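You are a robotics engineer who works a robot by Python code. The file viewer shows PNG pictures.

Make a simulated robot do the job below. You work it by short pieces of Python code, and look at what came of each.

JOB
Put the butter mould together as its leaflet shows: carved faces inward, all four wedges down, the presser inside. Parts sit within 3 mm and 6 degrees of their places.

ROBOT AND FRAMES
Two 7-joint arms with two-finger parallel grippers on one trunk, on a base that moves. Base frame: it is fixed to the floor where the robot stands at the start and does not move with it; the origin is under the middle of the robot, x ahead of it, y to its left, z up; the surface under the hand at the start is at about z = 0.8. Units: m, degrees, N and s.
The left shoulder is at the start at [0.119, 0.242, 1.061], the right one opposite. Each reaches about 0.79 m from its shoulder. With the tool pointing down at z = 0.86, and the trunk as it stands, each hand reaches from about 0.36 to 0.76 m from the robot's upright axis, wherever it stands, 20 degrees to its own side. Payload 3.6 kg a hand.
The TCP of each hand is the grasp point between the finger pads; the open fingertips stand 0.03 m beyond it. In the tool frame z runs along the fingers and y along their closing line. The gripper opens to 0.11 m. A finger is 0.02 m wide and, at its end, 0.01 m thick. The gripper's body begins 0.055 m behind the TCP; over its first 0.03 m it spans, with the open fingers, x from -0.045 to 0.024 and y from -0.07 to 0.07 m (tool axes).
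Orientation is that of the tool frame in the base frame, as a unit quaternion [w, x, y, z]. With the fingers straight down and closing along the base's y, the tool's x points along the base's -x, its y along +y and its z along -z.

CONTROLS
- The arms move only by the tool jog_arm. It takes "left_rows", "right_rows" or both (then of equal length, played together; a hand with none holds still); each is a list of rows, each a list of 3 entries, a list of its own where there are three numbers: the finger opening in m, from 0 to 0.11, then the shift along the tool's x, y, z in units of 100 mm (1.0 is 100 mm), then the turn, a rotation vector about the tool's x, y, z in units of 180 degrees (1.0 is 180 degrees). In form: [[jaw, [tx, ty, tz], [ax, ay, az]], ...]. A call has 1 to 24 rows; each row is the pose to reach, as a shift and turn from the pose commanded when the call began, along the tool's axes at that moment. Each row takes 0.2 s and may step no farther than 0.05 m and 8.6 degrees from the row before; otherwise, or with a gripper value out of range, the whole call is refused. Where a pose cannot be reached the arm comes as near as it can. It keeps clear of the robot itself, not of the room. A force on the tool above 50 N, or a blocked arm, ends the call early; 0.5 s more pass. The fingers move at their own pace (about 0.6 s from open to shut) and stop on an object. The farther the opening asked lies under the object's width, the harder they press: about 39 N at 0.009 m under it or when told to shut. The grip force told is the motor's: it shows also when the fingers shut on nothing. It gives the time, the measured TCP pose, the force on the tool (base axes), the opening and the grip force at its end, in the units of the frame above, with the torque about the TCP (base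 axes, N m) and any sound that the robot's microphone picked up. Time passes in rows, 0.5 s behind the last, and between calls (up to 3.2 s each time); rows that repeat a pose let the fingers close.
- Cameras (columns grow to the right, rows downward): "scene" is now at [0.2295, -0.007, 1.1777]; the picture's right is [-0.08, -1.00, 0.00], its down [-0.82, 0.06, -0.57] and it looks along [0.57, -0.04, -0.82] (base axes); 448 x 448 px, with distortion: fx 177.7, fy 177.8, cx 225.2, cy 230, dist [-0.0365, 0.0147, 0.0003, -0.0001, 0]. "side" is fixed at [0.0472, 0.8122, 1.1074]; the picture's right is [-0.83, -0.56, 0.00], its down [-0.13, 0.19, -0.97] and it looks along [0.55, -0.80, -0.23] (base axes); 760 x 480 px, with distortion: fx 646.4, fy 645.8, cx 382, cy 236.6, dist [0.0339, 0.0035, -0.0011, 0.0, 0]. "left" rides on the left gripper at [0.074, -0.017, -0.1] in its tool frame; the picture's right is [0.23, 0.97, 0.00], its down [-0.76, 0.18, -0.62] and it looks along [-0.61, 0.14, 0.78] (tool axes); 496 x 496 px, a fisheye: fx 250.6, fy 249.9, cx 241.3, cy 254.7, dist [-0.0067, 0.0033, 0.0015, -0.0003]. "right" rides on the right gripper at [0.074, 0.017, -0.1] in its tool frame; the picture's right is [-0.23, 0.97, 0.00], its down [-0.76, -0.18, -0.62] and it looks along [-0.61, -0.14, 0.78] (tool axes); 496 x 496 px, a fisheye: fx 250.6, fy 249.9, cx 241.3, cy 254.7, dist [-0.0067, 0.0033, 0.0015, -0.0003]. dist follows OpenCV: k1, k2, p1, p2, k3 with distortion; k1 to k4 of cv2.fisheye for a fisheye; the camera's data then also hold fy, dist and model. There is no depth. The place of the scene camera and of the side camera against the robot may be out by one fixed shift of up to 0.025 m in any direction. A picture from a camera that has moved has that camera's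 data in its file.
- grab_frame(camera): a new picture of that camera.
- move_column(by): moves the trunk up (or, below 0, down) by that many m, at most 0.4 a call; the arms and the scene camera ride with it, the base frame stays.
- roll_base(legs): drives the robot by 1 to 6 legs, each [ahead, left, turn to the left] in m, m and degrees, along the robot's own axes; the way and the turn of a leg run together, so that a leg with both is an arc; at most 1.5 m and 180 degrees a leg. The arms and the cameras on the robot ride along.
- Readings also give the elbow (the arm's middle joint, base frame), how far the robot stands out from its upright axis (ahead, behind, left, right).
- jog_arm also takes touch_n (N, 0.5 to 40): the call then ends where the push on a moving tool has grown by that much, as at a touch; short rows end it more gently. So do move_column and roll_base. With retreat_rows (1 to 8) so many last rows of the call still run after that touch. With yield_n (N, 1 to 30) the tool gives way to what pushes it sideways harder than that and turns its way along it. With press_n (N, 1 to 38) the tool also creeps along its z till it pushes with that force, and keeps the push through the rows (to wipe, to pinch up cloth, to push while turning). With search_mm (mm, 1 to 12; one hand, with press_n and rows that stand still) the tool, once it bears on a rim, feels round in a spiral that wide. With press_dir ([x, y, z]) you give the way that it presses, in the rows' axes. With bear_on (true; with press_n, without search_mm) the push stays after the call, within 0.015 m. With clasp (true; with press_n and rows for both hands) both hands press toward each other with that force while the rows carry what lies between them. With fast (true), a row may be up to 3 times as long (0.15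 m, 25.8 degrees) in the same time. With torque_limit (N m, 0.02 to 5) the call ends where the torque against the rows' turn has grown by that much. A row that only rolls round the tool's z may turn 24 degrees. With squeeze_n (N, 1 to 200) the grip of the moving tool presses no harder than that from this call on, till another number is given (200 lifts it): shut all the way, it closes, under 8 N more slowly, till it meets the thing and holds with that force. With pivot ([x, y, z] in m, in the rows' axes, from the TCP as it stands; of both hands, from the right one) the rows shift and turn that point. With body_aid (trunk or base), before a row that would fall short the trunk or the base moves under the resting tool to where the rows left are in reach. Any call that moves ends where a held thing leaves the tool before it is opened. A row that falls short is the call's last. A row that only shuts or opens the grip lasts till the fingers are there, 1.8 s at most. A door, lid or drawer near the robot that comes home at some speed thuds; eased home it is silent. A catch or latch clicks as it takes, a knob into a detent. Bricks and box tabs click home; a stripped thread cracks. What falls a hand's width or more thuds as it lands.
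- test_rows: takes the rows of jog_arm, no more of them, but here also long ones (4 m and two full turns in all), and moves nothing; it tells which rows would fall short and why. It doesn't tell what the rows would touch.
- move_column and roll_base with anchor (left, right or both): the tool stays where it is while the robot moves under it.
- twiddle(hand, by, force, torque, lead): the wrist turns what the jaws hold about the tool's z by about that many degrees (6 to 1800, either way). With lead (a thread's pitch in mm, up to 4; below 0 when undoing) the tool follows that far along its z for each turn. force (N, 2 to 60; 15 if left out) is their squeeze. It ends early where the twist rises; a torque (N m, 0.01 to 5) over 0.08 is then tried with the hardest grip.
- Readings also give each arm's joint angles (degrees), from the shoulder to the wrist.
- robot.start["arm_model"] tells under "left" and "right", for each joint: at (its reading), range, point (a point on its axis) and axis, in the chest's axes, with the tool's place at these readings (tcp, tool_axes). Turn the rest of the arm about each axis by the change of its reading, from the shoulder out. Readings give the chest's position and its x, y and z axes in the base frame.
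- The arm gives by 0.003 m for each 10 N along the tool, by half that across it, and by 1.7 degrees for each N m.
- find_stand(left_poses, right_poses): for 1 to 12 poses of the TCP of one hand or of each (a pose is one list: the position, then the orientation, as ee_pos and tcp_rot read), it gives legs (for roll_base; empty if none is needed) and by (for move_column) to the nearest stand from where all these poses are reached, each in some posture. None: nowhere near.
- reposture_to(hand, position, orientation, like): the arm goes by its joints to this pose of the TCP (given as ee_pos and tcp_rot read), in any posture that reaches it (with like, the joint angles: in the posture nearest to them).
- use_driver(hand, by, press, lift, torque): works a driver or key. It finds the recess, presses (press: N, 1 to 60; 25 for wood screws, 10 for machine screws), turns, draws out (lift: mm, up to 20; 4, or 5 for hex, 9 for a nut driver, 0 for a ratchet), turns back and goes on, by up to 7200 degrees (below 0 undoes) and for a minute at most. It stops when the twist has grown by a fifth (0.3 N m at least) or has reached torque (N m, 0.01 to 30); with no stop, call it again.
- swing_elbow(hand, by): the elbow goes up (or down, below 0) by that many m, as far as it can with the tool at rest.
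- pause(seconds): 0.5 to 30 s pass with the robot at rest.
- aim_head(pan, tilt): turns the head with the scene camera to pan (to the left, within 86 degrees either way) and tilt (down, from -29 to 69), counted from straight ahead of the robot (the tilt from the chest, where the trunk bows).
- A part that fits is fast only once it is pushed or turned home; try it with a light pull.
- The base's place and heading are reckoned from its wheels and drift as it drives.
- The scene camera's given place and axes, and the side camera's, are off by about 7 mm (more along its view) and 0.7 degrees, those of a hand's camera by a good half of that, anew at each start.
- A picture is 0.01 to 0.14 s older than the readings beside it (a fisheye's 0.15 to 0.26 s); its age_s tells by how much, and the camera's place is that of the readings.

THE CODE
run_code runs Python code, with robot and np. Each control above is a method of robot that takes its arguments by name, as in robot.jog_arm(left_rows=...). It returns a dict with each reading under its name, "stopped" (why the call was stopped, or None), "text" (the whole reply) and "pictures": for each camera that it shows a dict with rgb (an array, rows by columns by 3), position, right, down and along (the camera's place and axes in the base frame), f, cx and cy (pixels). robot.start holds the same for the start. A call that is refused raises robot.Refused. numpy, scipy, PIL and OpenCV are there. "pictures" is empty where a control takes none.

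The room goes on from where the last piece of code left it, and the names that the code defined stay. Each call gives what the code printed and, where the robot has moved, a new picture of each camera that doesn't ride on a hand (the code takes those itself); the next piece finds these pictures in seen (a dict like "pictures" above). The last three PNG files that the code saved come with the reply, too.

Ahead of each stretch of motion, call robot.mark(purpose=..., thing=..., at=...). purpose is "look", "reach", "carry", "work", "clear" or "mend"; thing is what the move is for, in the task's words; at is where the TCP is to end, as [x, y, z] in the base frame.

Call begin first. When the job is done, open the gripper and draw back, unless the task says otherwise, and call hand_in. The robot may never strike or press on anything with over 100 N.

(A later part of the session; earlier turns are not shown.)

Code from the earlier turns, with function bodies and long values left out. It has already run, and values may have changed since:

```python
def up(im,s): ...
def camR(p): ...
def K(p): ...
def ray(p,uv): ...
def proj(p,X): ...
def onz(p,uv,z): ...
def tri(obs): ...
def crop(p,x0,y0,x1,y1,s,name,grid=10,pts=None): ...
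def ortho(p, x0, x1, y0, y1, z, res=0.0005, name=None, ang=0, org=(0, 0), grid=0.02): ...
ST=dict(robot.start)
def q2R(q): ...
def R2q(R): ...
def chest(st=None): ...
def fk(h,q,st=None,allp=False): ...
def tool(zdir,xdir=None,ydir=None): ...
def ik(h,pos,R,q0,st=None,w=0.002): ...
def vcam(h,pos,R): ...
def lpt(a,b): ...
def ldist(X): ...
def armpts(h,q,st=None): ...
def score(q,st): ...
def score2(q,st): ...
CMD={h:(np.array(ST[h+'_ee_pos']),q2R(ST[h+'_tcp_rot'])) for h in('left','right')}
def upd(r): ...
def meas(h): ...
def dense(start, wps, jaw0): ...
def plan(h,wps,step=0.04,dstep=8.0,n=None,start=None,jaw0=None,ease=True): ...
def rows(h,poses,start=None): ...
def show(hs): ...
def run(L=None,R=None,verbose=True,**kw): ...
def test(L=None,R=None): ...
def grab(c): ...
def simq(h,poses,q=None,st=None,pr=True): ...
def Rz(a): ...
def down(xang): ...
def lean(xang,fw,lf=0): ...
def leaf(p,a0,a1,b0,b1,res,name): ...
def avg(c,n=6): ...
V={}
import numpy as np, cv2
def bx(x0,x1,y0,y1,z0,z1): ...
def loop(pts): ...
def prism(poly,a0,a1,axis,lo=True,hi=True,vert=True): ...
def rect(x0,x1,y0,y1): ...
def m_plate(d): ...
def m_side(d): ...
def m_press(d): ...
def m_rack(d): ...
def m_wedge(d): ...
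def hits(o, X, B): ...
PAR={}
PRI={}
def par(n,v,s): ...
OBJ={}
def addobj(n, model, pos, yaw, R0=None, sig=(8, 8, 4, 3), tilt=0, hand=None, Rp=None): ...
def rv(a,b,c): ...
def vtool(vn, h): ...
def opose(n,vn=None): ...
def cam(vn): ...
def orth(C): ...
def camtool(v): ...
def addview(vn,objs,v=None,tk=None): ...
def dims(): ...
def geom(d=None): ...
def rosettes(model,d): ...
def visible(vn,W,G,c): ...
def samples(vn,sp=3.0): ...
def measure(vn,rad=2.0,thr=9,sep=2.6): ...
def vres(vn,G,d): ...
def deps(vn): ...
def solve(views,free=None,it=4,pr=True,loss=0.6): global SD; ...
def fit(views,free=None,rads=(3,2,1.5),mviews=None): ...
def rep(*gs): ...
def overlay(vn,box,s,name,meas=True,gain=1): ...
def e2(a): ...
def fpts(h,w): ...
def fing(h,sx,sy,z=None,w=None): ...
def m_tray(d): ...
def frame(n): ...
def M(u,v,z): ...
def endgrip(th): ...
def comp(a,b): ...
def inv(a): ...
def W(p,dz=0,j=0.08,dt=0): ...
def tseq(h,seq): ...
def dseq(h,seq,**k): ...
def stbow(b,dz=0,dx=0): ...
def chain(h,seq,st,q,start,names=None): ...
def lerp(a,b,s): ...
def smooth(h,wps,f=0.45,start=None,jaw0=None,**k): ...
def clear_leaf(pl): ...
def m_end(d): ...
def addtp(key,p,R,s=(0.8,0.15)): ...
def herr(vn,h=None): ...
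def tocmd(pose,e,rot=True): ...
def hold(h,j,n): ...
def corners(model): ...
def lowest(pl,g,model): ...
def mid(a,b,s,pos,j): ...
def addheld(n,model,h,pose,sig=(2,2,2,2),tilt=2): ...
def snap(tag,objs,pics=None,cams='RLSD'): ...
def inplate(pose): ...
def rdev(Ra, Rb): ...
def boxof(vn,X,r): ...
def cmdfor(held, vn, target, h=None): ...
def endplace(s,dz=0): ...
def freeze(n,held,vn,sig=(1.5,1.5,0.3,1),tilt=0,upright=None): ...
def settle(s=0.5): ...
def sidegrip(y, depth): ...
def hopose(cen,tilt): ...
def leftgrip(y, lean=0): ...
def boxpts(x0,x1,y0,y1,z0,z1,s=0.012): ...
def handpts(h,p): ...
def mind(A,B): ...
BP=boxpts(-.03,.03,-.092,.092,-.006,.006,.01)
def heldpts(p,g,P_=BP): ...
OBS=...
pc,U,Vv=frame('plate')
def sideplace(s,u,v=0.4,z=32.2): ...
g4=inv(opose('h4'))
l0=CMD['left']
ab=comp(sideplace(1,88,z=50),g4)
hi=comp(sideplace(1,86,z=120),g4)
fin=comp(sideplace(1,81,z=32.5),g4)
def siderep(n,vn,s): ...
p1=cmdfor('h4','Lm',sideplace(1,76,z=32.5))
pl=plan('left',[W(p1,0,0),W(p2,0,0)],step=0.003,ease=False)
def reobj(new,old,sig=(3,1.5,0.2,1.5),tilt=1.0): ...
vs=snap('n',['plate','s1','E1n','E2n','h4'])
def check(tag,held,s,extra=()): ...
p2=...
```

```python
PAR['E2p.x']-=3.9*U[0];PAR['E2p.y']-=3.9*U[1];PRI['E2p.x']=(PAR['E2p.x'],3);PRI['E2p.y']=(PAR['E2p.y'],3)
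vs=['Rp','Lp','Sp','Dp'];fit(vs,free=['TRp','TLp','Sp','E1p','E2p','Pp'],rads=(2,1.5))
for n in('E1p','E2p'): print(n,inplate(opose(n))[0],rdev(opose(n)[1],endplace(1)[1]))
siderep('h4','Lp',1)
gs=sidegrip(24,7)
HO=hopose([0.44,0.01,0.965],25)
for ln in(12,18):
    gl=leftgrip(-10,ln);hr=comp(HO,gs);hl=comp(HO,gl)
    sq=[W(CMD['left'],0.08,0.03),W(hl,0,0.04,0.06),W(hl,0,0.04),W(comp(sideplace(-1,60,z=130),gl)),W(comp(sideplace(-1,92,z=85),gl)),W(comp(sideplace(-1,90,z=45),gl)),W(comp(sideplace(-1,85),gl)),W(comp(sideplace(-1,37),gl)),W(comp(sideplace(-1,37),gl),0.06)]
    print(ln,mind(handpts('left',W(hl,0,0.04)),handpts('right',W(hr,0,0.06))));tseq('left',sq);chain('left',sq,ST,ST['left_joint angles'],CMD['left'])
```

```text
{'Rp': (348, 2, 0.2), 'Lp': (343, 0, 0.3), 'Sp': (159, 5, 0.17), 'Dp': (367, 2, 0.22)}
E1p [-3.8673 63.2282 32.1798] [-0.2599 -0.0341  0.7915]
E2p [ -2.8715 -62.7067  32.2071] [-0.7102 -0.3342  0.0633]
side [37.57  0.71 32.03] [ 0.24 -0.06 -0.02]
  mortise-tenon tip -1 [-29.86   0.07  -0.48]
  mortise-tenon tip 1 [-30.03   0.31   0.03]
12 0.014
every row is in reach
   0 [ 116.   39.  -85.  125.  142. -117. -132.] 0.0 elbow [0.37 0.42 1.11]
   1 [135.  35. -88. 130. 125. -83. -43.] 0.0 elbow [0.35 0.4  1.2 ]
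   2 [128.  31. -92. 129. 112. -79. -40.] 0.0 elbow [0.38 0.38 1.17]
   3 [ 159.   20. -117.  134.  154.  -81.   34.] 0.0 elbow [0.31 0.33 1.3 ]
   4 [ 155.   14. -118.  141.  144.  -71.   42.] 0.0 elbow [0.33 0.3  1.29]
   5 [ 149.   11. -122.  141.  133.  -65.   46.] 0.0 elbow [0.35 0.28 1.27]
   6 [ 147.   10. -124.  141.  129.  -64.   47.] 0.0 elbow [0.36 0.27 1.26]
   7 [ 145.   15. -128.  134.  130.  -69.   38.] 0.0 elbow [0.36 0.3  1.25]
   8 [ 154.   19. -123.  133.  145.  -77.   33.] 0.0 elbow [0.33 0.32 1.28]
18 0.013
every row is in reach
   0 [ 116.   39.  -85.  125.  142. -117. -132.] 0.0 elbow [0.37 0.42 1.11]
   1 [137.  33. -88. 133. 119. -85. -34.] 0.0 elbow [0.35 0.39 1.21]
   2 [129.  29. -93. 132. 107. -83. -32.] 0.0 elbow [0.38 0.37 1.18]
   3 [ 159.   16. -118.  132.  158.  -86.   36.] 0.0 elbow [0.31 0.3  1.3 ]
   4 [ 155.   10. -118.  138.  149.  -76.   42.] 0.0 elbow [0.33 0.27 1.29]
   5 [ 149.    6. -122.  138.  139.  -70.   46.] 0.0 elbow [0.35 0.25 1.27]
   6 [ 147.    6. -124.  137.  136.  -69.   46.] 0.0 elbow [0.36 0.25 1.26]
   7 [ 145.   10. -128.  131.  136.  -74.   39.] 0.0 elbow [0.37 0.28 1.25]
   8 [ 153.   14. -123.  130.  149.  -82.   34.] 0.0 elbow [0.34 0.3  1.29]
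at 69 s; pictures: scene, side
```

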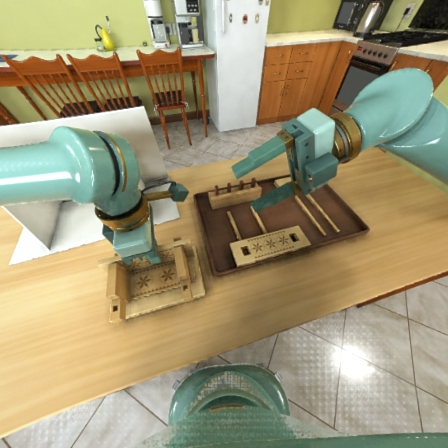

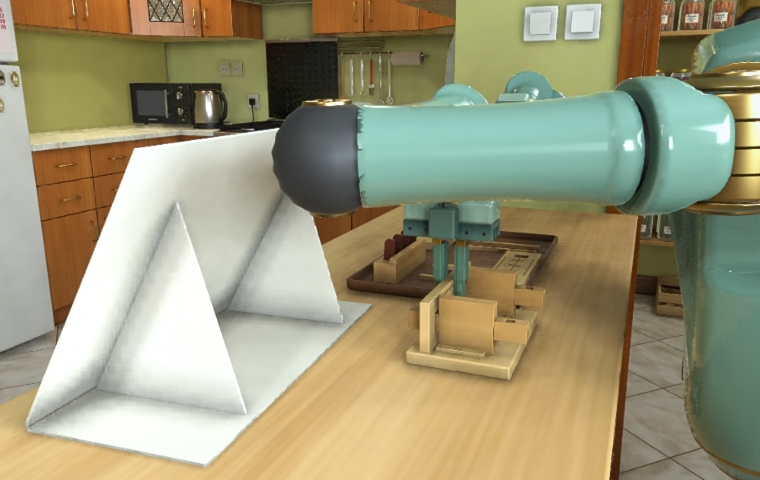

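```python
freeze('SF','h4','Lp',sig=(1.5,1.5,0.5,1),tilt=0.5)
gl=leftgrip(-10,15);hr=comp(HO,gs);hl=comp(HO,gl)
l0=CMD['left'];out=hold('left',0.028,2)+plan('left',[W(l0,0.045,0.03)],step=0.022,jaw0=0.028,ease=False)
robot.mark(purpose='clear',thing='first side board',at=out[-1][0].tolist())
a=comp(opose('s1'),gs);r0=CMD['right']
plL=smooth('left',[mid(l0,hl,0.25,[0.41,0.15,0.985],.04),mid(l0,hl,0.85,[0.41,0.15,1.035],.04)],step=0.03,dstep=8,start=out[-1][:2],jaw0=0.03)
plR=smooth('right',[mid(r0,a,0.85,[0.44,-0.11,0.95],.078),W(a,0.03,0.076)],step=0.03,dstep=8,n=len(plL))
plL=plL+[plL[-1]]*(len(plR)-len(plL))
print([mind(handpts('left',l),handpts('right',r_)) for l,r_ in zip(plL,plR)]);print([mind(OBS,handpts('right',r_)) for r_ in plR]);clear_leaf(plL)
r=test(L=out+plL,R=[W(r0,0,.08)]*len(out)+plR)
if 'every row' in r['text']:
    run(L=out,verbose=False)
    robot.mark(purpose='reach',thing='second side board',at=a[0].tolist())
    run(L=plL,R=plR);settle()
    reobj('E1q','E1p');reobj('E2q','E2p')
    vs=snap('q',['plate','s1','E1q','E2q','SF','pr','rack'])
    fit(vs,free=['TRq','TLq','Sq','E1q','E2q','SF'],rads=(3,2,1.5));rep('TRq');print(herr('Rq')[0]*1000)
    for n in('E1q','E2q'): print(n,inplate(opose(n))[0],rdev(opose(n)[1],endplace(1)[1]))
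    print('SF',inplate(opose('SF'))[0],rdev(opose('SF')[1],sideplace(1,0)[1]))
    overlay('Rq',(0,0,496,330),2.6,'a.png',meas=False);overlay('Lq',(0,0,496,330),2.6,'b.png')
```

```text
[0.067, 0.087, 0.116, 0.139, 0.146, 0.153, 0.158, 0.166, 0.17, 0.157, 0.141, 0.128, 0.118, 0.11, 0.106]
[0.148, 0.143, 0.14, 0.138, 0.135, 0.131, 0.128, 0.125, 0.123, 0.12, 0.117, 0.114, 0.11, 0.109, 0.108]
left n 15 end q [129.  57. -83. 135. 133. -92. -70.] min [ 112.   41.  -85.  127.  133. -114. -130.] max [129.  57. -82. 135. 142. -92. -70.] err [0. 0.]
leaflet clearance [0.076, 0.079, 0.079, 0.081, 0.085, 0.09, 0.096, 0.102, 0.11, 0.116, 0.12, 0.122, 0.122, 0.122, 0.122]
every row is in reach
t 74.3 ["left joints allow a turn about the tool's z of: [150.0, -260.0]", "right joints allow a turn about the tool's z of: [250.0, -130.0]"] chest [0.099, -0.0009, 1.0703]
left pos [0.4104 0.1505 1.0357] err mm [0.4 0.5 0.7] rot err [-0.3  0.3  0.1] F [0.0, 0.0, 0.4] T [0.01, -0.03, 0.01] w 0.0401 g 0.0 q [130.1, 57.5, -83.5, 135.2, 134.0, -91.4, -69.8]
right pos [ 0.44   -0.1024  0.8767] err mm [ 1.  -0.5 -1.1] rot err [0.  0.4 0.1] F [0.3, 1.3, -0.5] T [-0.01, 0.02, -0.02] w 0.0766 g 0.1 q [110.7, 33.0, -95.3, 119.6, -119.5, 103.4, -48.7]
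{'Rq': (369, 3, 0.18), 'Lq': (469, 4, 0.19), 'Sq': (219, 6, 0.18), 'Dq': (491, 2, 0.18)}
TRq x=0.29(0.1) y=-0.27(0.1) z=-0.39(0.1) a=0.10(0.1) b=-0.02(0.0) c=-0.12(0.0)
[ 1.2031 -0.301  -0.9192]
E1q [-3.9678 63.3859 32.1868] [-0.1215  0.0714  0.604 ]
E2q [ -2.8607 -62.6582  32.1988] [-0.4748  0.022  -0.3252]
SF [37.4821  0.262  31.987 ] [0.1679 0.092  0.1437]
at 75 s; pictures: scene, side, a.png, b.png
```

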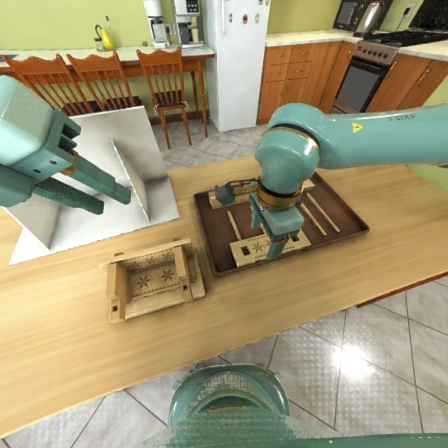

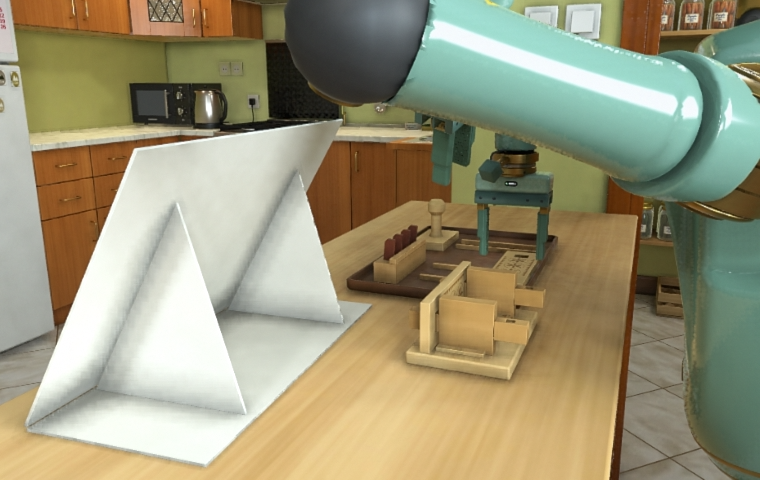

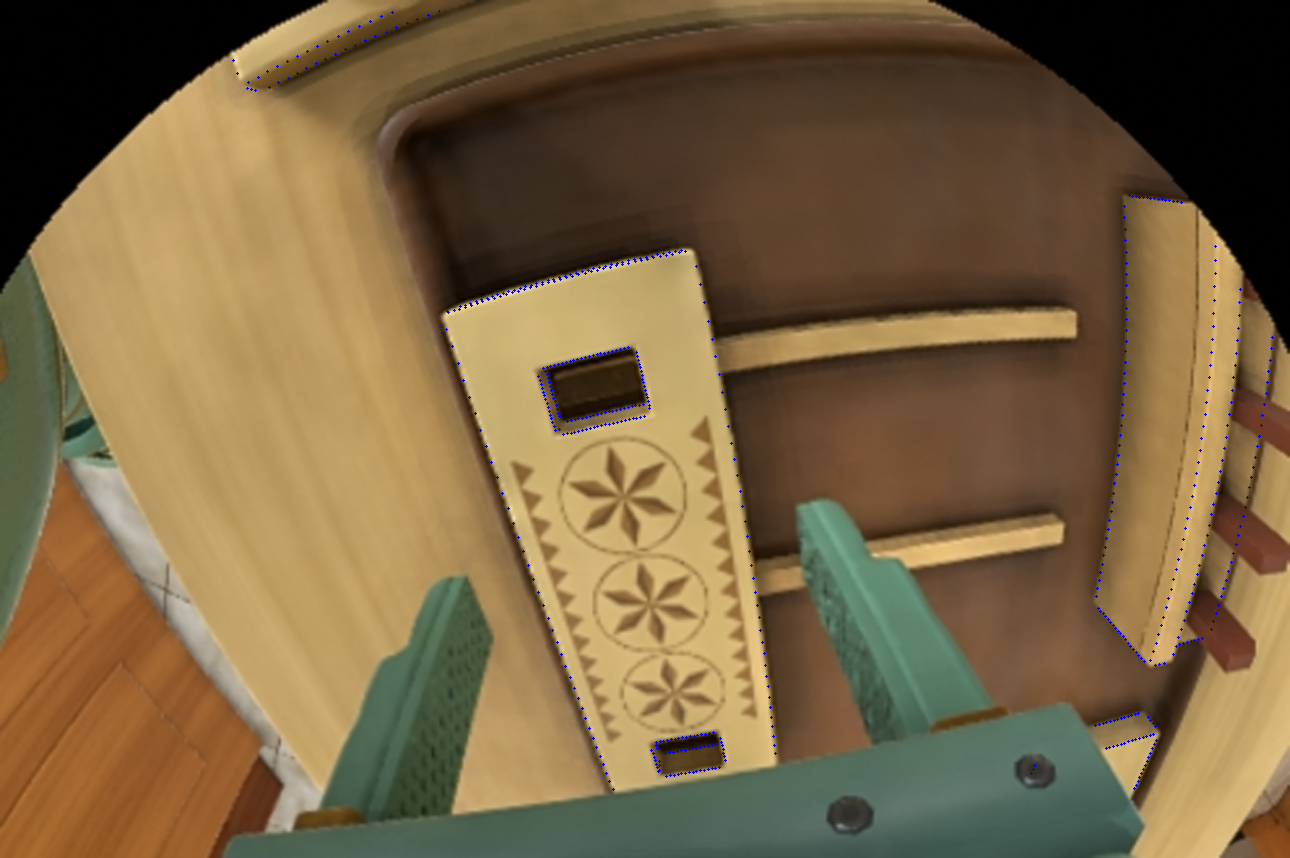

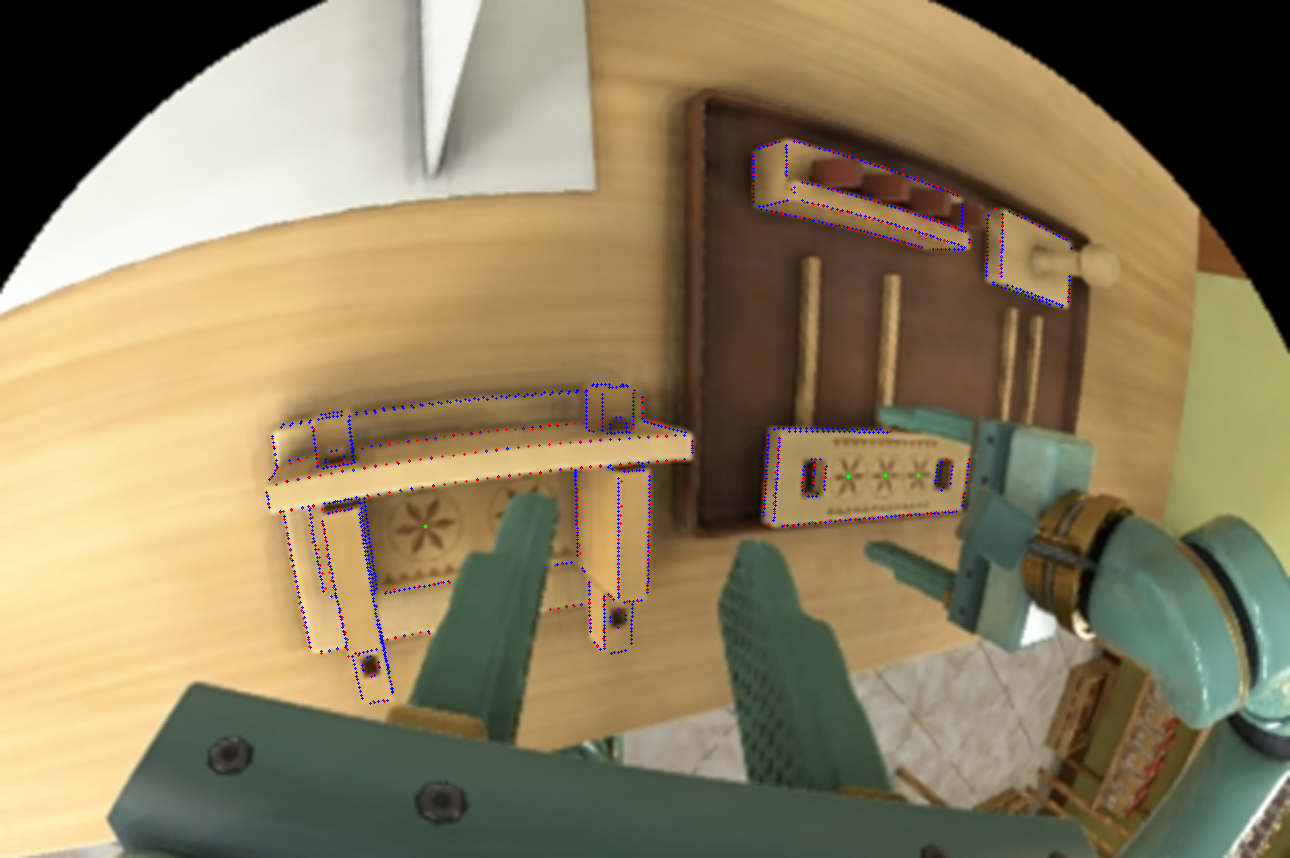

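```python
gs=sidegrip(24,7.3);e=herr('Rq');a=tocmd(comp(opose('s1'),gs),e)
run(R=plan('right',[W(a,0.014,0.067)],step=0.016)+plan('right',[W(a,0,0.067)],step=0.005,start=W(a,0.014)[:2],jaw0=0.067,ease=False),touch_n=4)
a=CMD['right']
run(R=[(a[0],a[1],j) for j in(0.058,0.048,0.048)])
vs=snap('r',['s1','rack','pr'],cams='RD');V['Rr']['skip']=['s1']
print(ST['right_width'],ST['right_contact_force'])
crop(V['Dr'],480,225,570,300,12,'a.png');up(V['Rr']['rgb'][:330],2.4).save('b.png')
```

```text
t 76.4 ["right joints allow a turn about the tool's z of: [240.0, -130.0]"] chest [0.0989, -0.0008, 1.0704]
right pos [ 0.4367 -0.1017  0.8482] err mm [-1.1 -0.1 -0.2] rot err [ 0.2  0.1 -0.1] F [1.4, -0.6, 2.3] T [0.0, 0.04, 0.0] w 0.0667 g 0.0 q [107.6, 32.9, -97.5, 120.4, -123.3, 100.6, -46.1]
t 77.4 ["right joints allow a turn about the tool's z of: [240.0, -130.0]"] chest [0.0985, -0.0009, 1.0704]
right pos [ 0.4364 -0.1019  0.8482] err mm [-1.4 -0.3 -0.2] rot err [0.2 0.3 0.1] F [-0.8, -1.1, 5.0] T [0.0, -0.02, 0.01] w 0.059 g 38.6 q [107.6, 32.9, -97.4, 120.2, -123.0, 100.6, -46.4]
0.059 [-0.8, -1.1, 5.0]
at 77 s; pictures: scene, side, a.png, b.png
```

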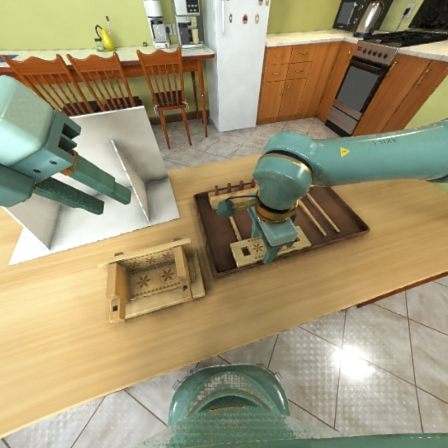

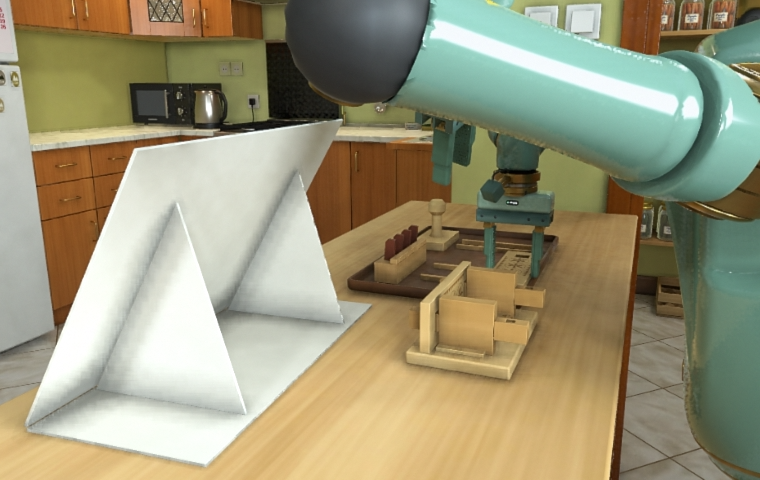

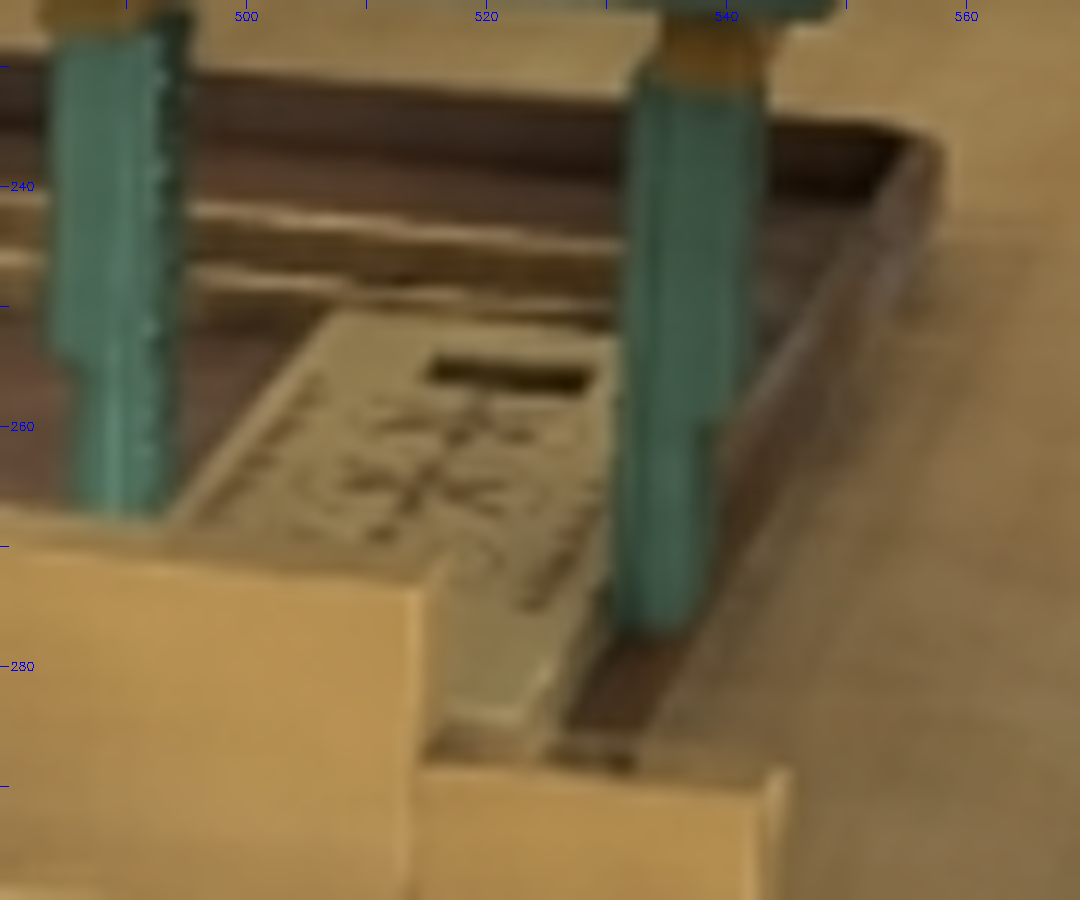

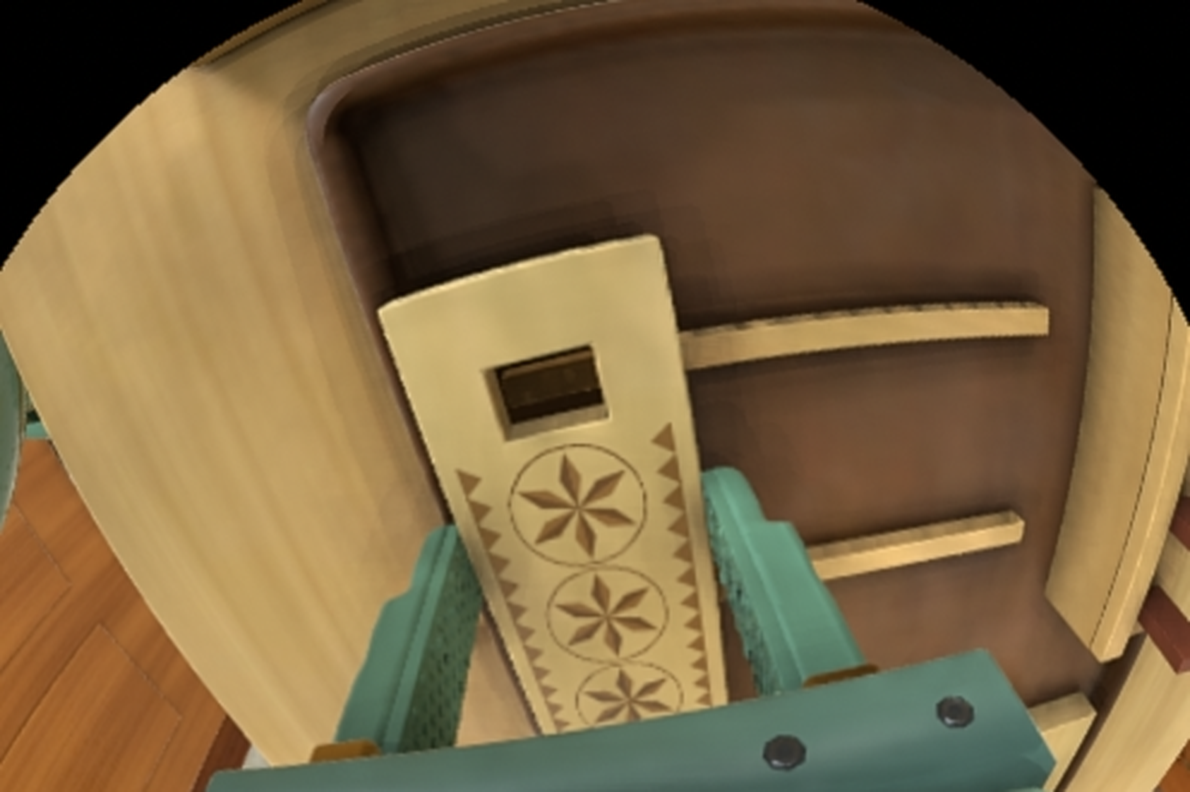

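```python
a=CMD['right'];hr=comp(HO,gs)
robot.mark(purpose='carry',thing='second side board',at=hr[0].tolist())
r=run(R=[W(a,dz,0.048) for dz in(0.003,0.008,0.017,0.028)])
addheld('h5','side','right',inv(gs))
vs=snap('s',['h5'],cams='R');fit(vs,free=['h5'],rads=(4,3,2,1.5));rep('h5');print(inv(gs)[0]*1000)
overlay('Rs',(0,0,496,330),2.4,'a.png')
a=CMD['right'];l0=CMD['left']
plR=smooth('right',[mid(a,hr,0.08,a[0]+[0.005,0.005,0.055],.048),mid(a,hr,0.6,[0.455,-0.05,0.975],.048),W(hr,0,.048)],step=0.025,dstep=7)
plL=smooth('left',[W(hl,0,0.04,0.065)],step=0.02,n=len(plR))
print(lowest(plR,gs,'side'));test(L=plL,R=plR)
print([mind(handpts('left',l),np.vstack([handpts('right',(r_[0],r_[1],.06)),heldpts(r_,gs)])) for l,r_ in zip(plL,plR)])
OBS=np.vstack([OBS,opose('SF')[0]+BP@opose('SF')[1].T]);print([mind(OBS,heldpts(r_,gs)) for r_ in plR])
```

```text
t 78.7 ["right joints allow a turn about the tool's z of: [250.0, -130.0]"] chest [0.0991, -0.0009, 1.0703]
right pos [ 0.4376 -0.1016  0.8759] err mm [-0.2  0.  -0.5] rot err [0.3 0.4 0. ] F [-0.5, -0.4, -0.9] T [-0.01, -0.02, 0.02] w 0.059 g 38.1 q [110.8, 33.1, -95.5, 120.6, -120.0, 103.1, -47.6]
{'Rs': (112, 2, 0.27)}
h5 x=-23.78(0.2) y=0.06(0.1) z=28.70(0.2) a=-0.04(0.1) b=-0.41(0.7) c=-0.20(0.3)
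[-24.       0.      28.3641]
[0.855, 0.874, 0.882, 0.884, 0.886, 0.887, 0.889, 0.892, 0.896, 0.9, 0.904, 0.909, 0.914, 0.919, 0.925, 0.932, 0.936]
every row is in reach
[0.102, 0.098, 0.092, 0.093, 0.098, 0.097, 0.085, 0.075, 0.067, 0.064, 0.055, 0.046, 0.039, 0.034, 0.029, 0.028, 0.03]
[0.085, 0.082, 0.08, 0.079, 0.08, 0.083, 0.087, 0.092, 0.097, 0.1, 0.099, 0.096, 0.093, 0.089, 0.085, 0.081, 0.079]
at 79 s; pictures: scene, side, a.png
```

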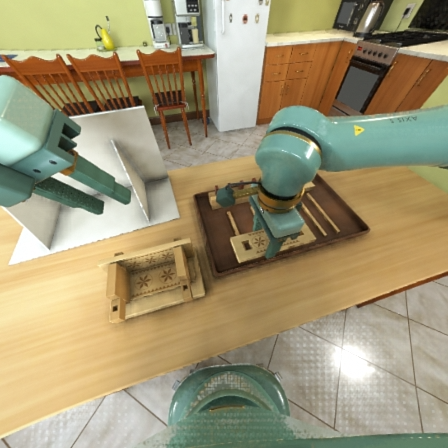

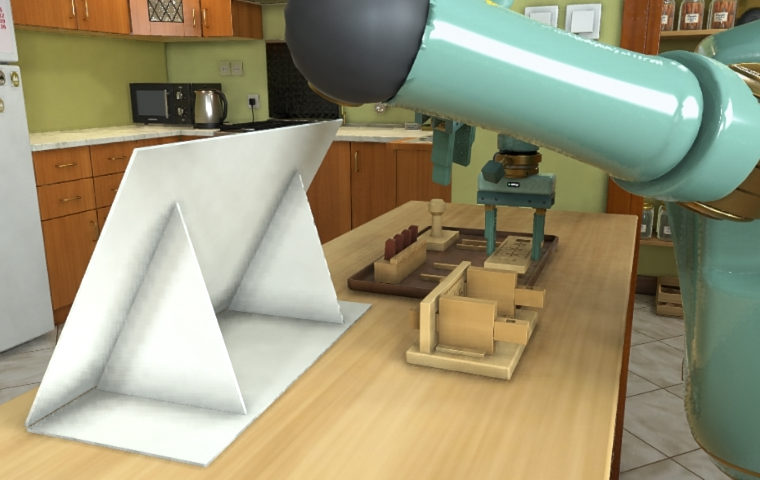

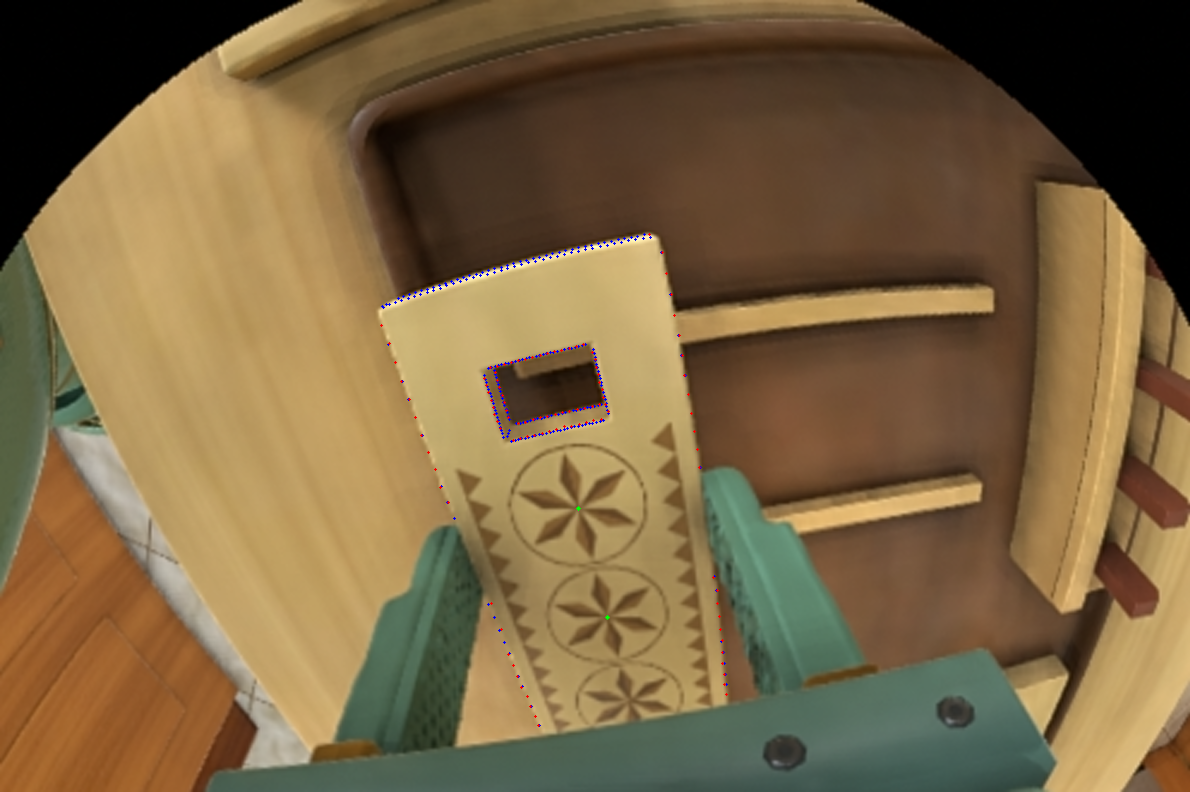

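```python
r=run(L=plL,R=plR);settle()
vs=snap('t',['plate','E1q','E2q','SF','h5','rack','pr'])
fit(vs,free=['h5','TRt','TLt','St'],rads=(4,3,2,1.5));rep('h5','TRt','TLt');print(herr('Rt')[0]*1000,herr('Lt')[0]*1000)
overlay('Rt',(0,0,496,330),2.4,'a.png');overlay('Lt',(0,0,496,330),2.4,'b.png')
B=opose('h5','Rt');hl=tocmd(comp(B,gl),herr('Lt'));print((hl[0]-CMD['left'][0])@CMD['left'][1])
```

```text
t 82.5 ["left joints allow a turn about the tool's z of: [180.0, -230.0]", "right joints allow a turn about the tool's z of: [220.0, -200.0]"] chest [0.0997, 0.0011, 1.0687]
left pos [0.406  0.0415 1.0506] err mm [ 0.7 -0.8  1.7] rot err [-0.1 -0.1 -0.1] F [-0.4, -0.3, 0.0] T [0.01, 0.01, 0.0] w 0.0401 g 0.0 q [137.4, 34.9, -87.1, 131.1, 124.1, -84.5, -38.8]
right pos [ 0.4701 -0.01    0.9773] err mm [ 1.1 -0.2  0.3] rot err [0.  0.1 0.1] F [-0.9, 0.4, -1.2] T [-0.05, -0.06, 0.02] w 0.059 g 38.6 q [79.5, 36.8, -57.5, 109.3, -83.4, 70.3, 27.7]
{'Rt': (327, 2, 0.21), 'Lt': (488, 2, 0.25), 'St': (258, 5, 0.16), 'Dt': (575, 0, 0.22)}
h5 x=-23.78(0.1) y=0.01(0.1) z=28.85(0.2) a=-0.02(0.1) b=0.25(0.2) c=0.03(0.1)
TRt x=0.09(0.2) y=0.24(0.3) z=0.07(0.2) a=-0.05(0.1) b=0.09(0.1) c=0.03(0.1)
TLt x=-0.71(0.3) y=0.21(0.3) z=0.84(0.2) a=-0.05(0.1) b=-0.03(0.1) c=0.12(0.0)
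[ 1.0705 -1.3002 -0.3329] [ 0.9045 -0.6571  2.4783]
[-0.0006 -0.0009  0.0678]
at 83 s; pictures: scene, side, a.png, b.png
```

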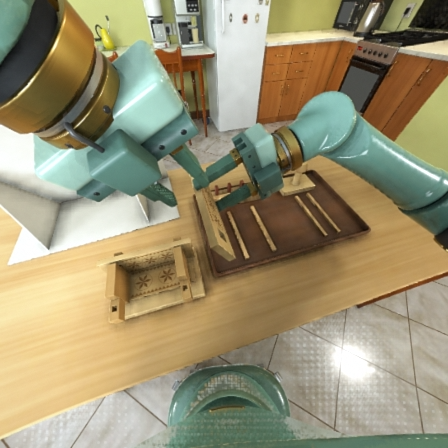

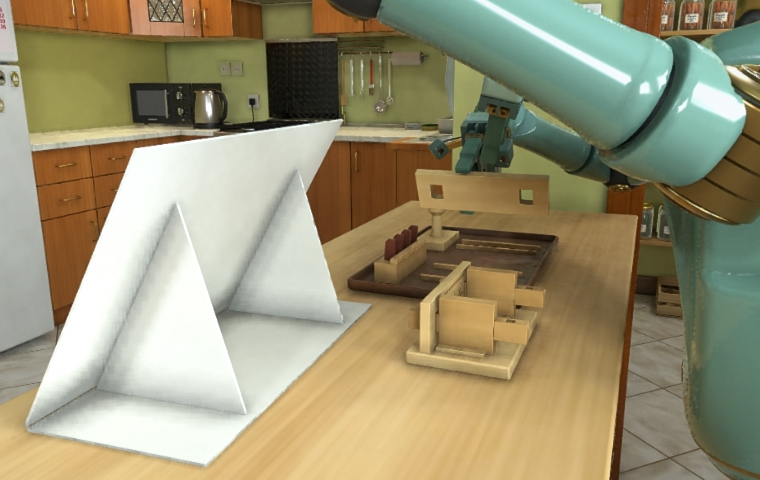

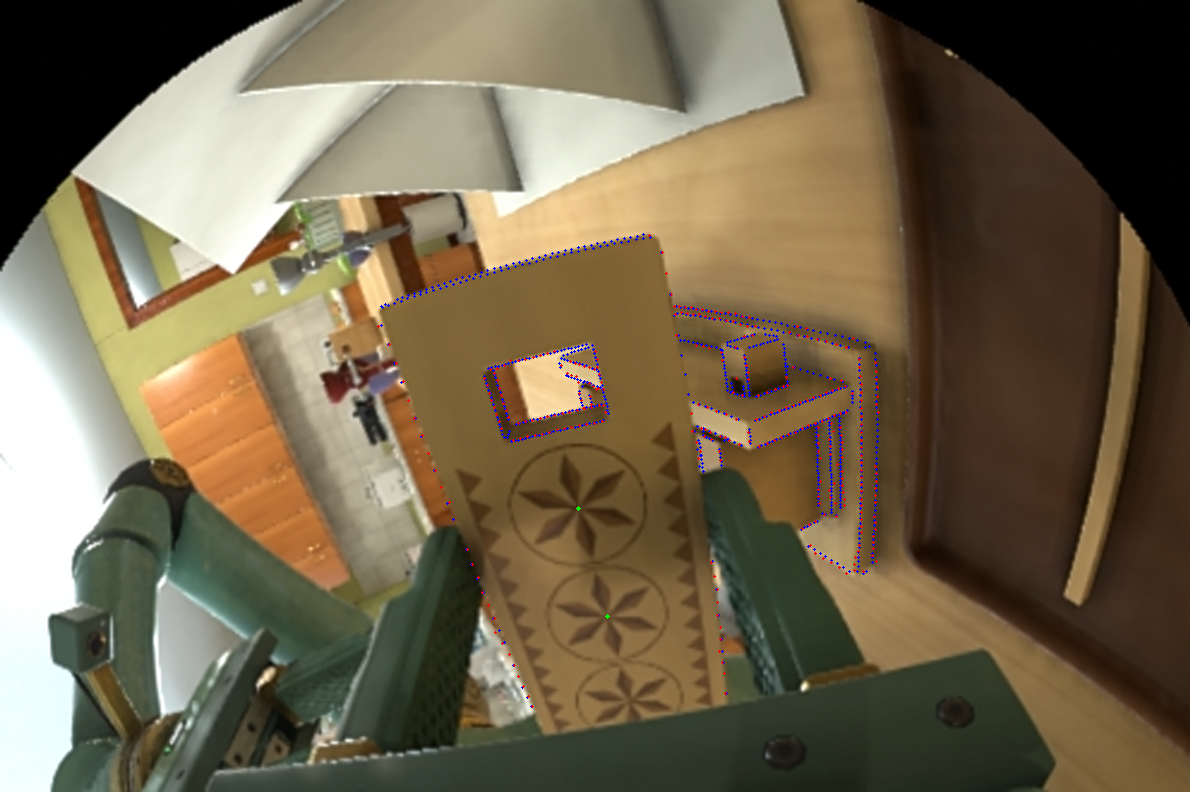

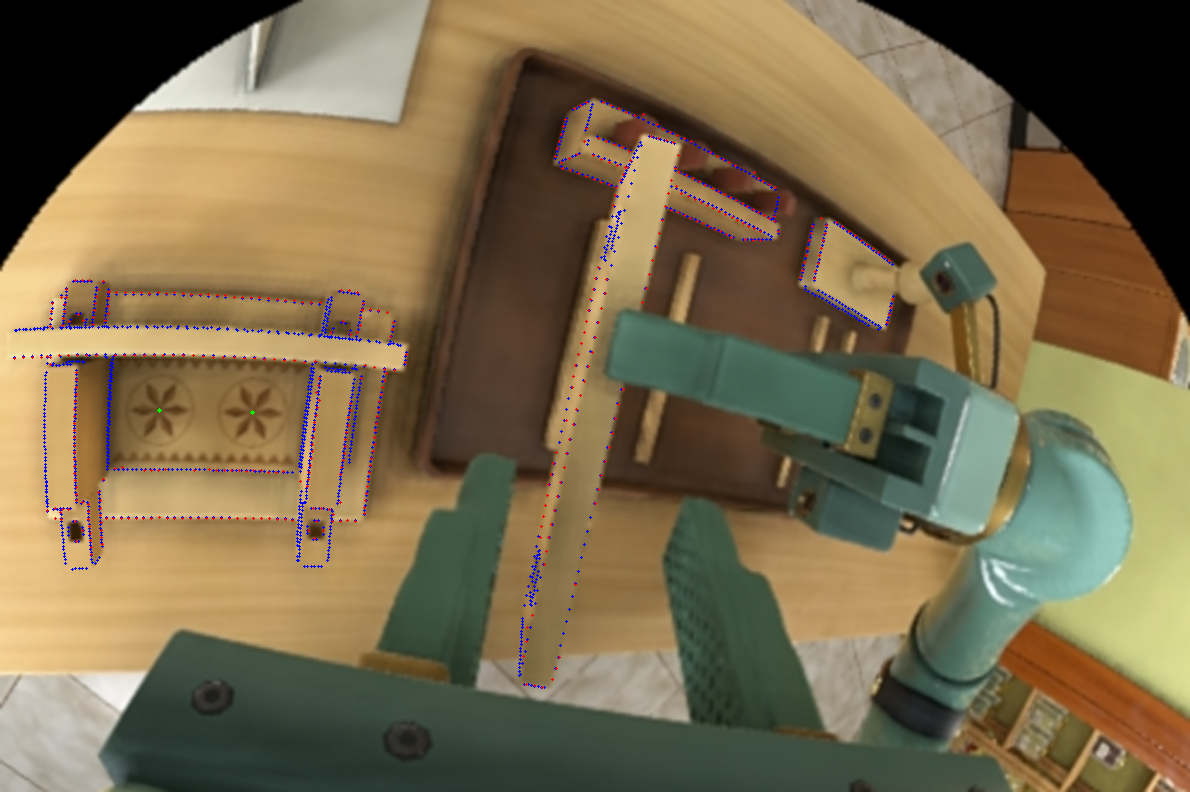

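```python
pl=plan('left',[W(hl,0,0.032)],step=0.02)+[(hl[0],hl[1],j) for j in(0.018,0.0,0.0)]
robot.mark(purpose='reach',thing='second side board',at=hl[0].tolist())
run(L=pl)
if 0.007<ST['left_width']<0.014:
    b=CMD['right']
    out=hold('right',0.08,2)+plan('right',[W(b,0,0.08,0.07)],step=0.025,jaw0=0.08)
    robot.mark(purpose='clear',thing='second side board',at=out[-1][0].tolist())
    run(R=out);settle()
    addheld('h6','side','left',inv(gl))
    vs=snap('u',['plate','E1q','E2q','SF','h6'])
    fit(vs,free=['h6','TRu','TLu','Su'],rads=(4,3,2,1.5));rep('h6','TRu','TLu');print(inv(gl)[0]*1000)
    overlay('Ru',(0,0,496,330),2.4,'a.png');overlay('Lu',(0,0,496,330),2.4,'b.png')
    g6=inv(opose('h6'));l0=CMD['left']
    fin=comp(sideplace(-1,84.5,z=32.4),g6);ab=comp(sideplace(-1,91,z=50),g6);hi=comp(sideplace(-1,85,z=120),g6)
    p1=smooth('left',[mid(l0,fin,0.5,[0.37,0.075,0.99],0),W(hi,0,0),W(comp(sideplace(-1,91,z=85),g6),0,0)],step=0.03,dstep=7.5,ease=False)
    p2=smooth('left',[W(ab,0,0),W(fin,0,0)],step=0.018,start=p1[-1][:2],ease=False);plL=p1+p2
    simq('left',plL);test(L=plL)
    RH=handpts('right',W(CMD['right'],0,0.08))
    print('right',[mind(RH,np.vstack([handpts('left',p),heldpts(p,g6)])) for p in plL])
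    print('obs',[mind(OBS,heldpts(p,g6)) for p in plL])
```

```text
t 85.4 ["left joints allow a turn about the tool's z of: [170.0, -230.0]"] chest [0.0997, 0.001, 1.0687]
left pos [0.4289 0.0185 0.9903] err mm [ 1.1 -1.3  1.3] rot err [-0.1  0.   0.4] F [-0.3, 0.0, 0.6] T [0.05, 0.01, 0.05] w 0.0116 g 38.8 q [128.7, 29.9, -92.1, 130.2, 109.7, -81.1, -35.5]
t 87.2 ["right joints allow a turn about the tool's z of: [160.0, -190.0]"] chest [0.0996, 0.0009, 1.0687]
right pos [ 0.4836 -0.0737  1.0052] err mm [ 0.7 -2.  -1.4] rot err [-0.   0.1 -0. ] F [-0.4, -0.4, -0.1] T [-0.02, 0.02, 0.0] w 0.08 g 0.0 q [81.2, 44.3, -53.1, 107.1, -77.3, 78.8, 19.5]
{'Ru': (306, 1, 0.2), 'Lu': (356, 2, 0.23), 'Su': (187, 5, 0.2), 'Du': (475, 0, 0.19)}
h6 x=2.82(0.2) y=-0.15(0.1) z=30.00(0.4) a=-0.11(0.1) b=0.19(0.2) c=0.09(0.2)
TRu x=0.51(0.3) y=-0.97(0.4) z=0.17(0.3) a=0.00(0.1) b=0.07(0.1) c=0.07(0.1)
TLu x=0.50(0.2) y=0.98(0.2) z=0.55(0.3) a=0.05(0.1) b=0.09(0.1) c=-0.09(0.1)
[ 1.953   0.     31.3484]
left n 17 end q [ 148.    8. -124.  139.  133.  -66.   46.] min [ 132.    8. -124.  131.  113.  -86.  -27.] max [158.  29. -94. 140. 153. -66.  46.] err [0. 0.]
every row is in reach
right [0.035, 0.041, 0.049, 0.057, 0.063, 0.069, 0.074, 0.078, 0.083, 0.089, 0.095, 0.102, 0.11, 0.116, 0.121, 0.124, 0.118]
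obs [0.067, 0.058, 0.052, 0.049, 0.047, 0.044, 0.042, 0.04, 0.037, 0.034, 0.031, 0.028, 0.021, 0.017, 0.017, 0.016, 0.011]
at 88 s; pictures: scene, side, a.png, b.png
```

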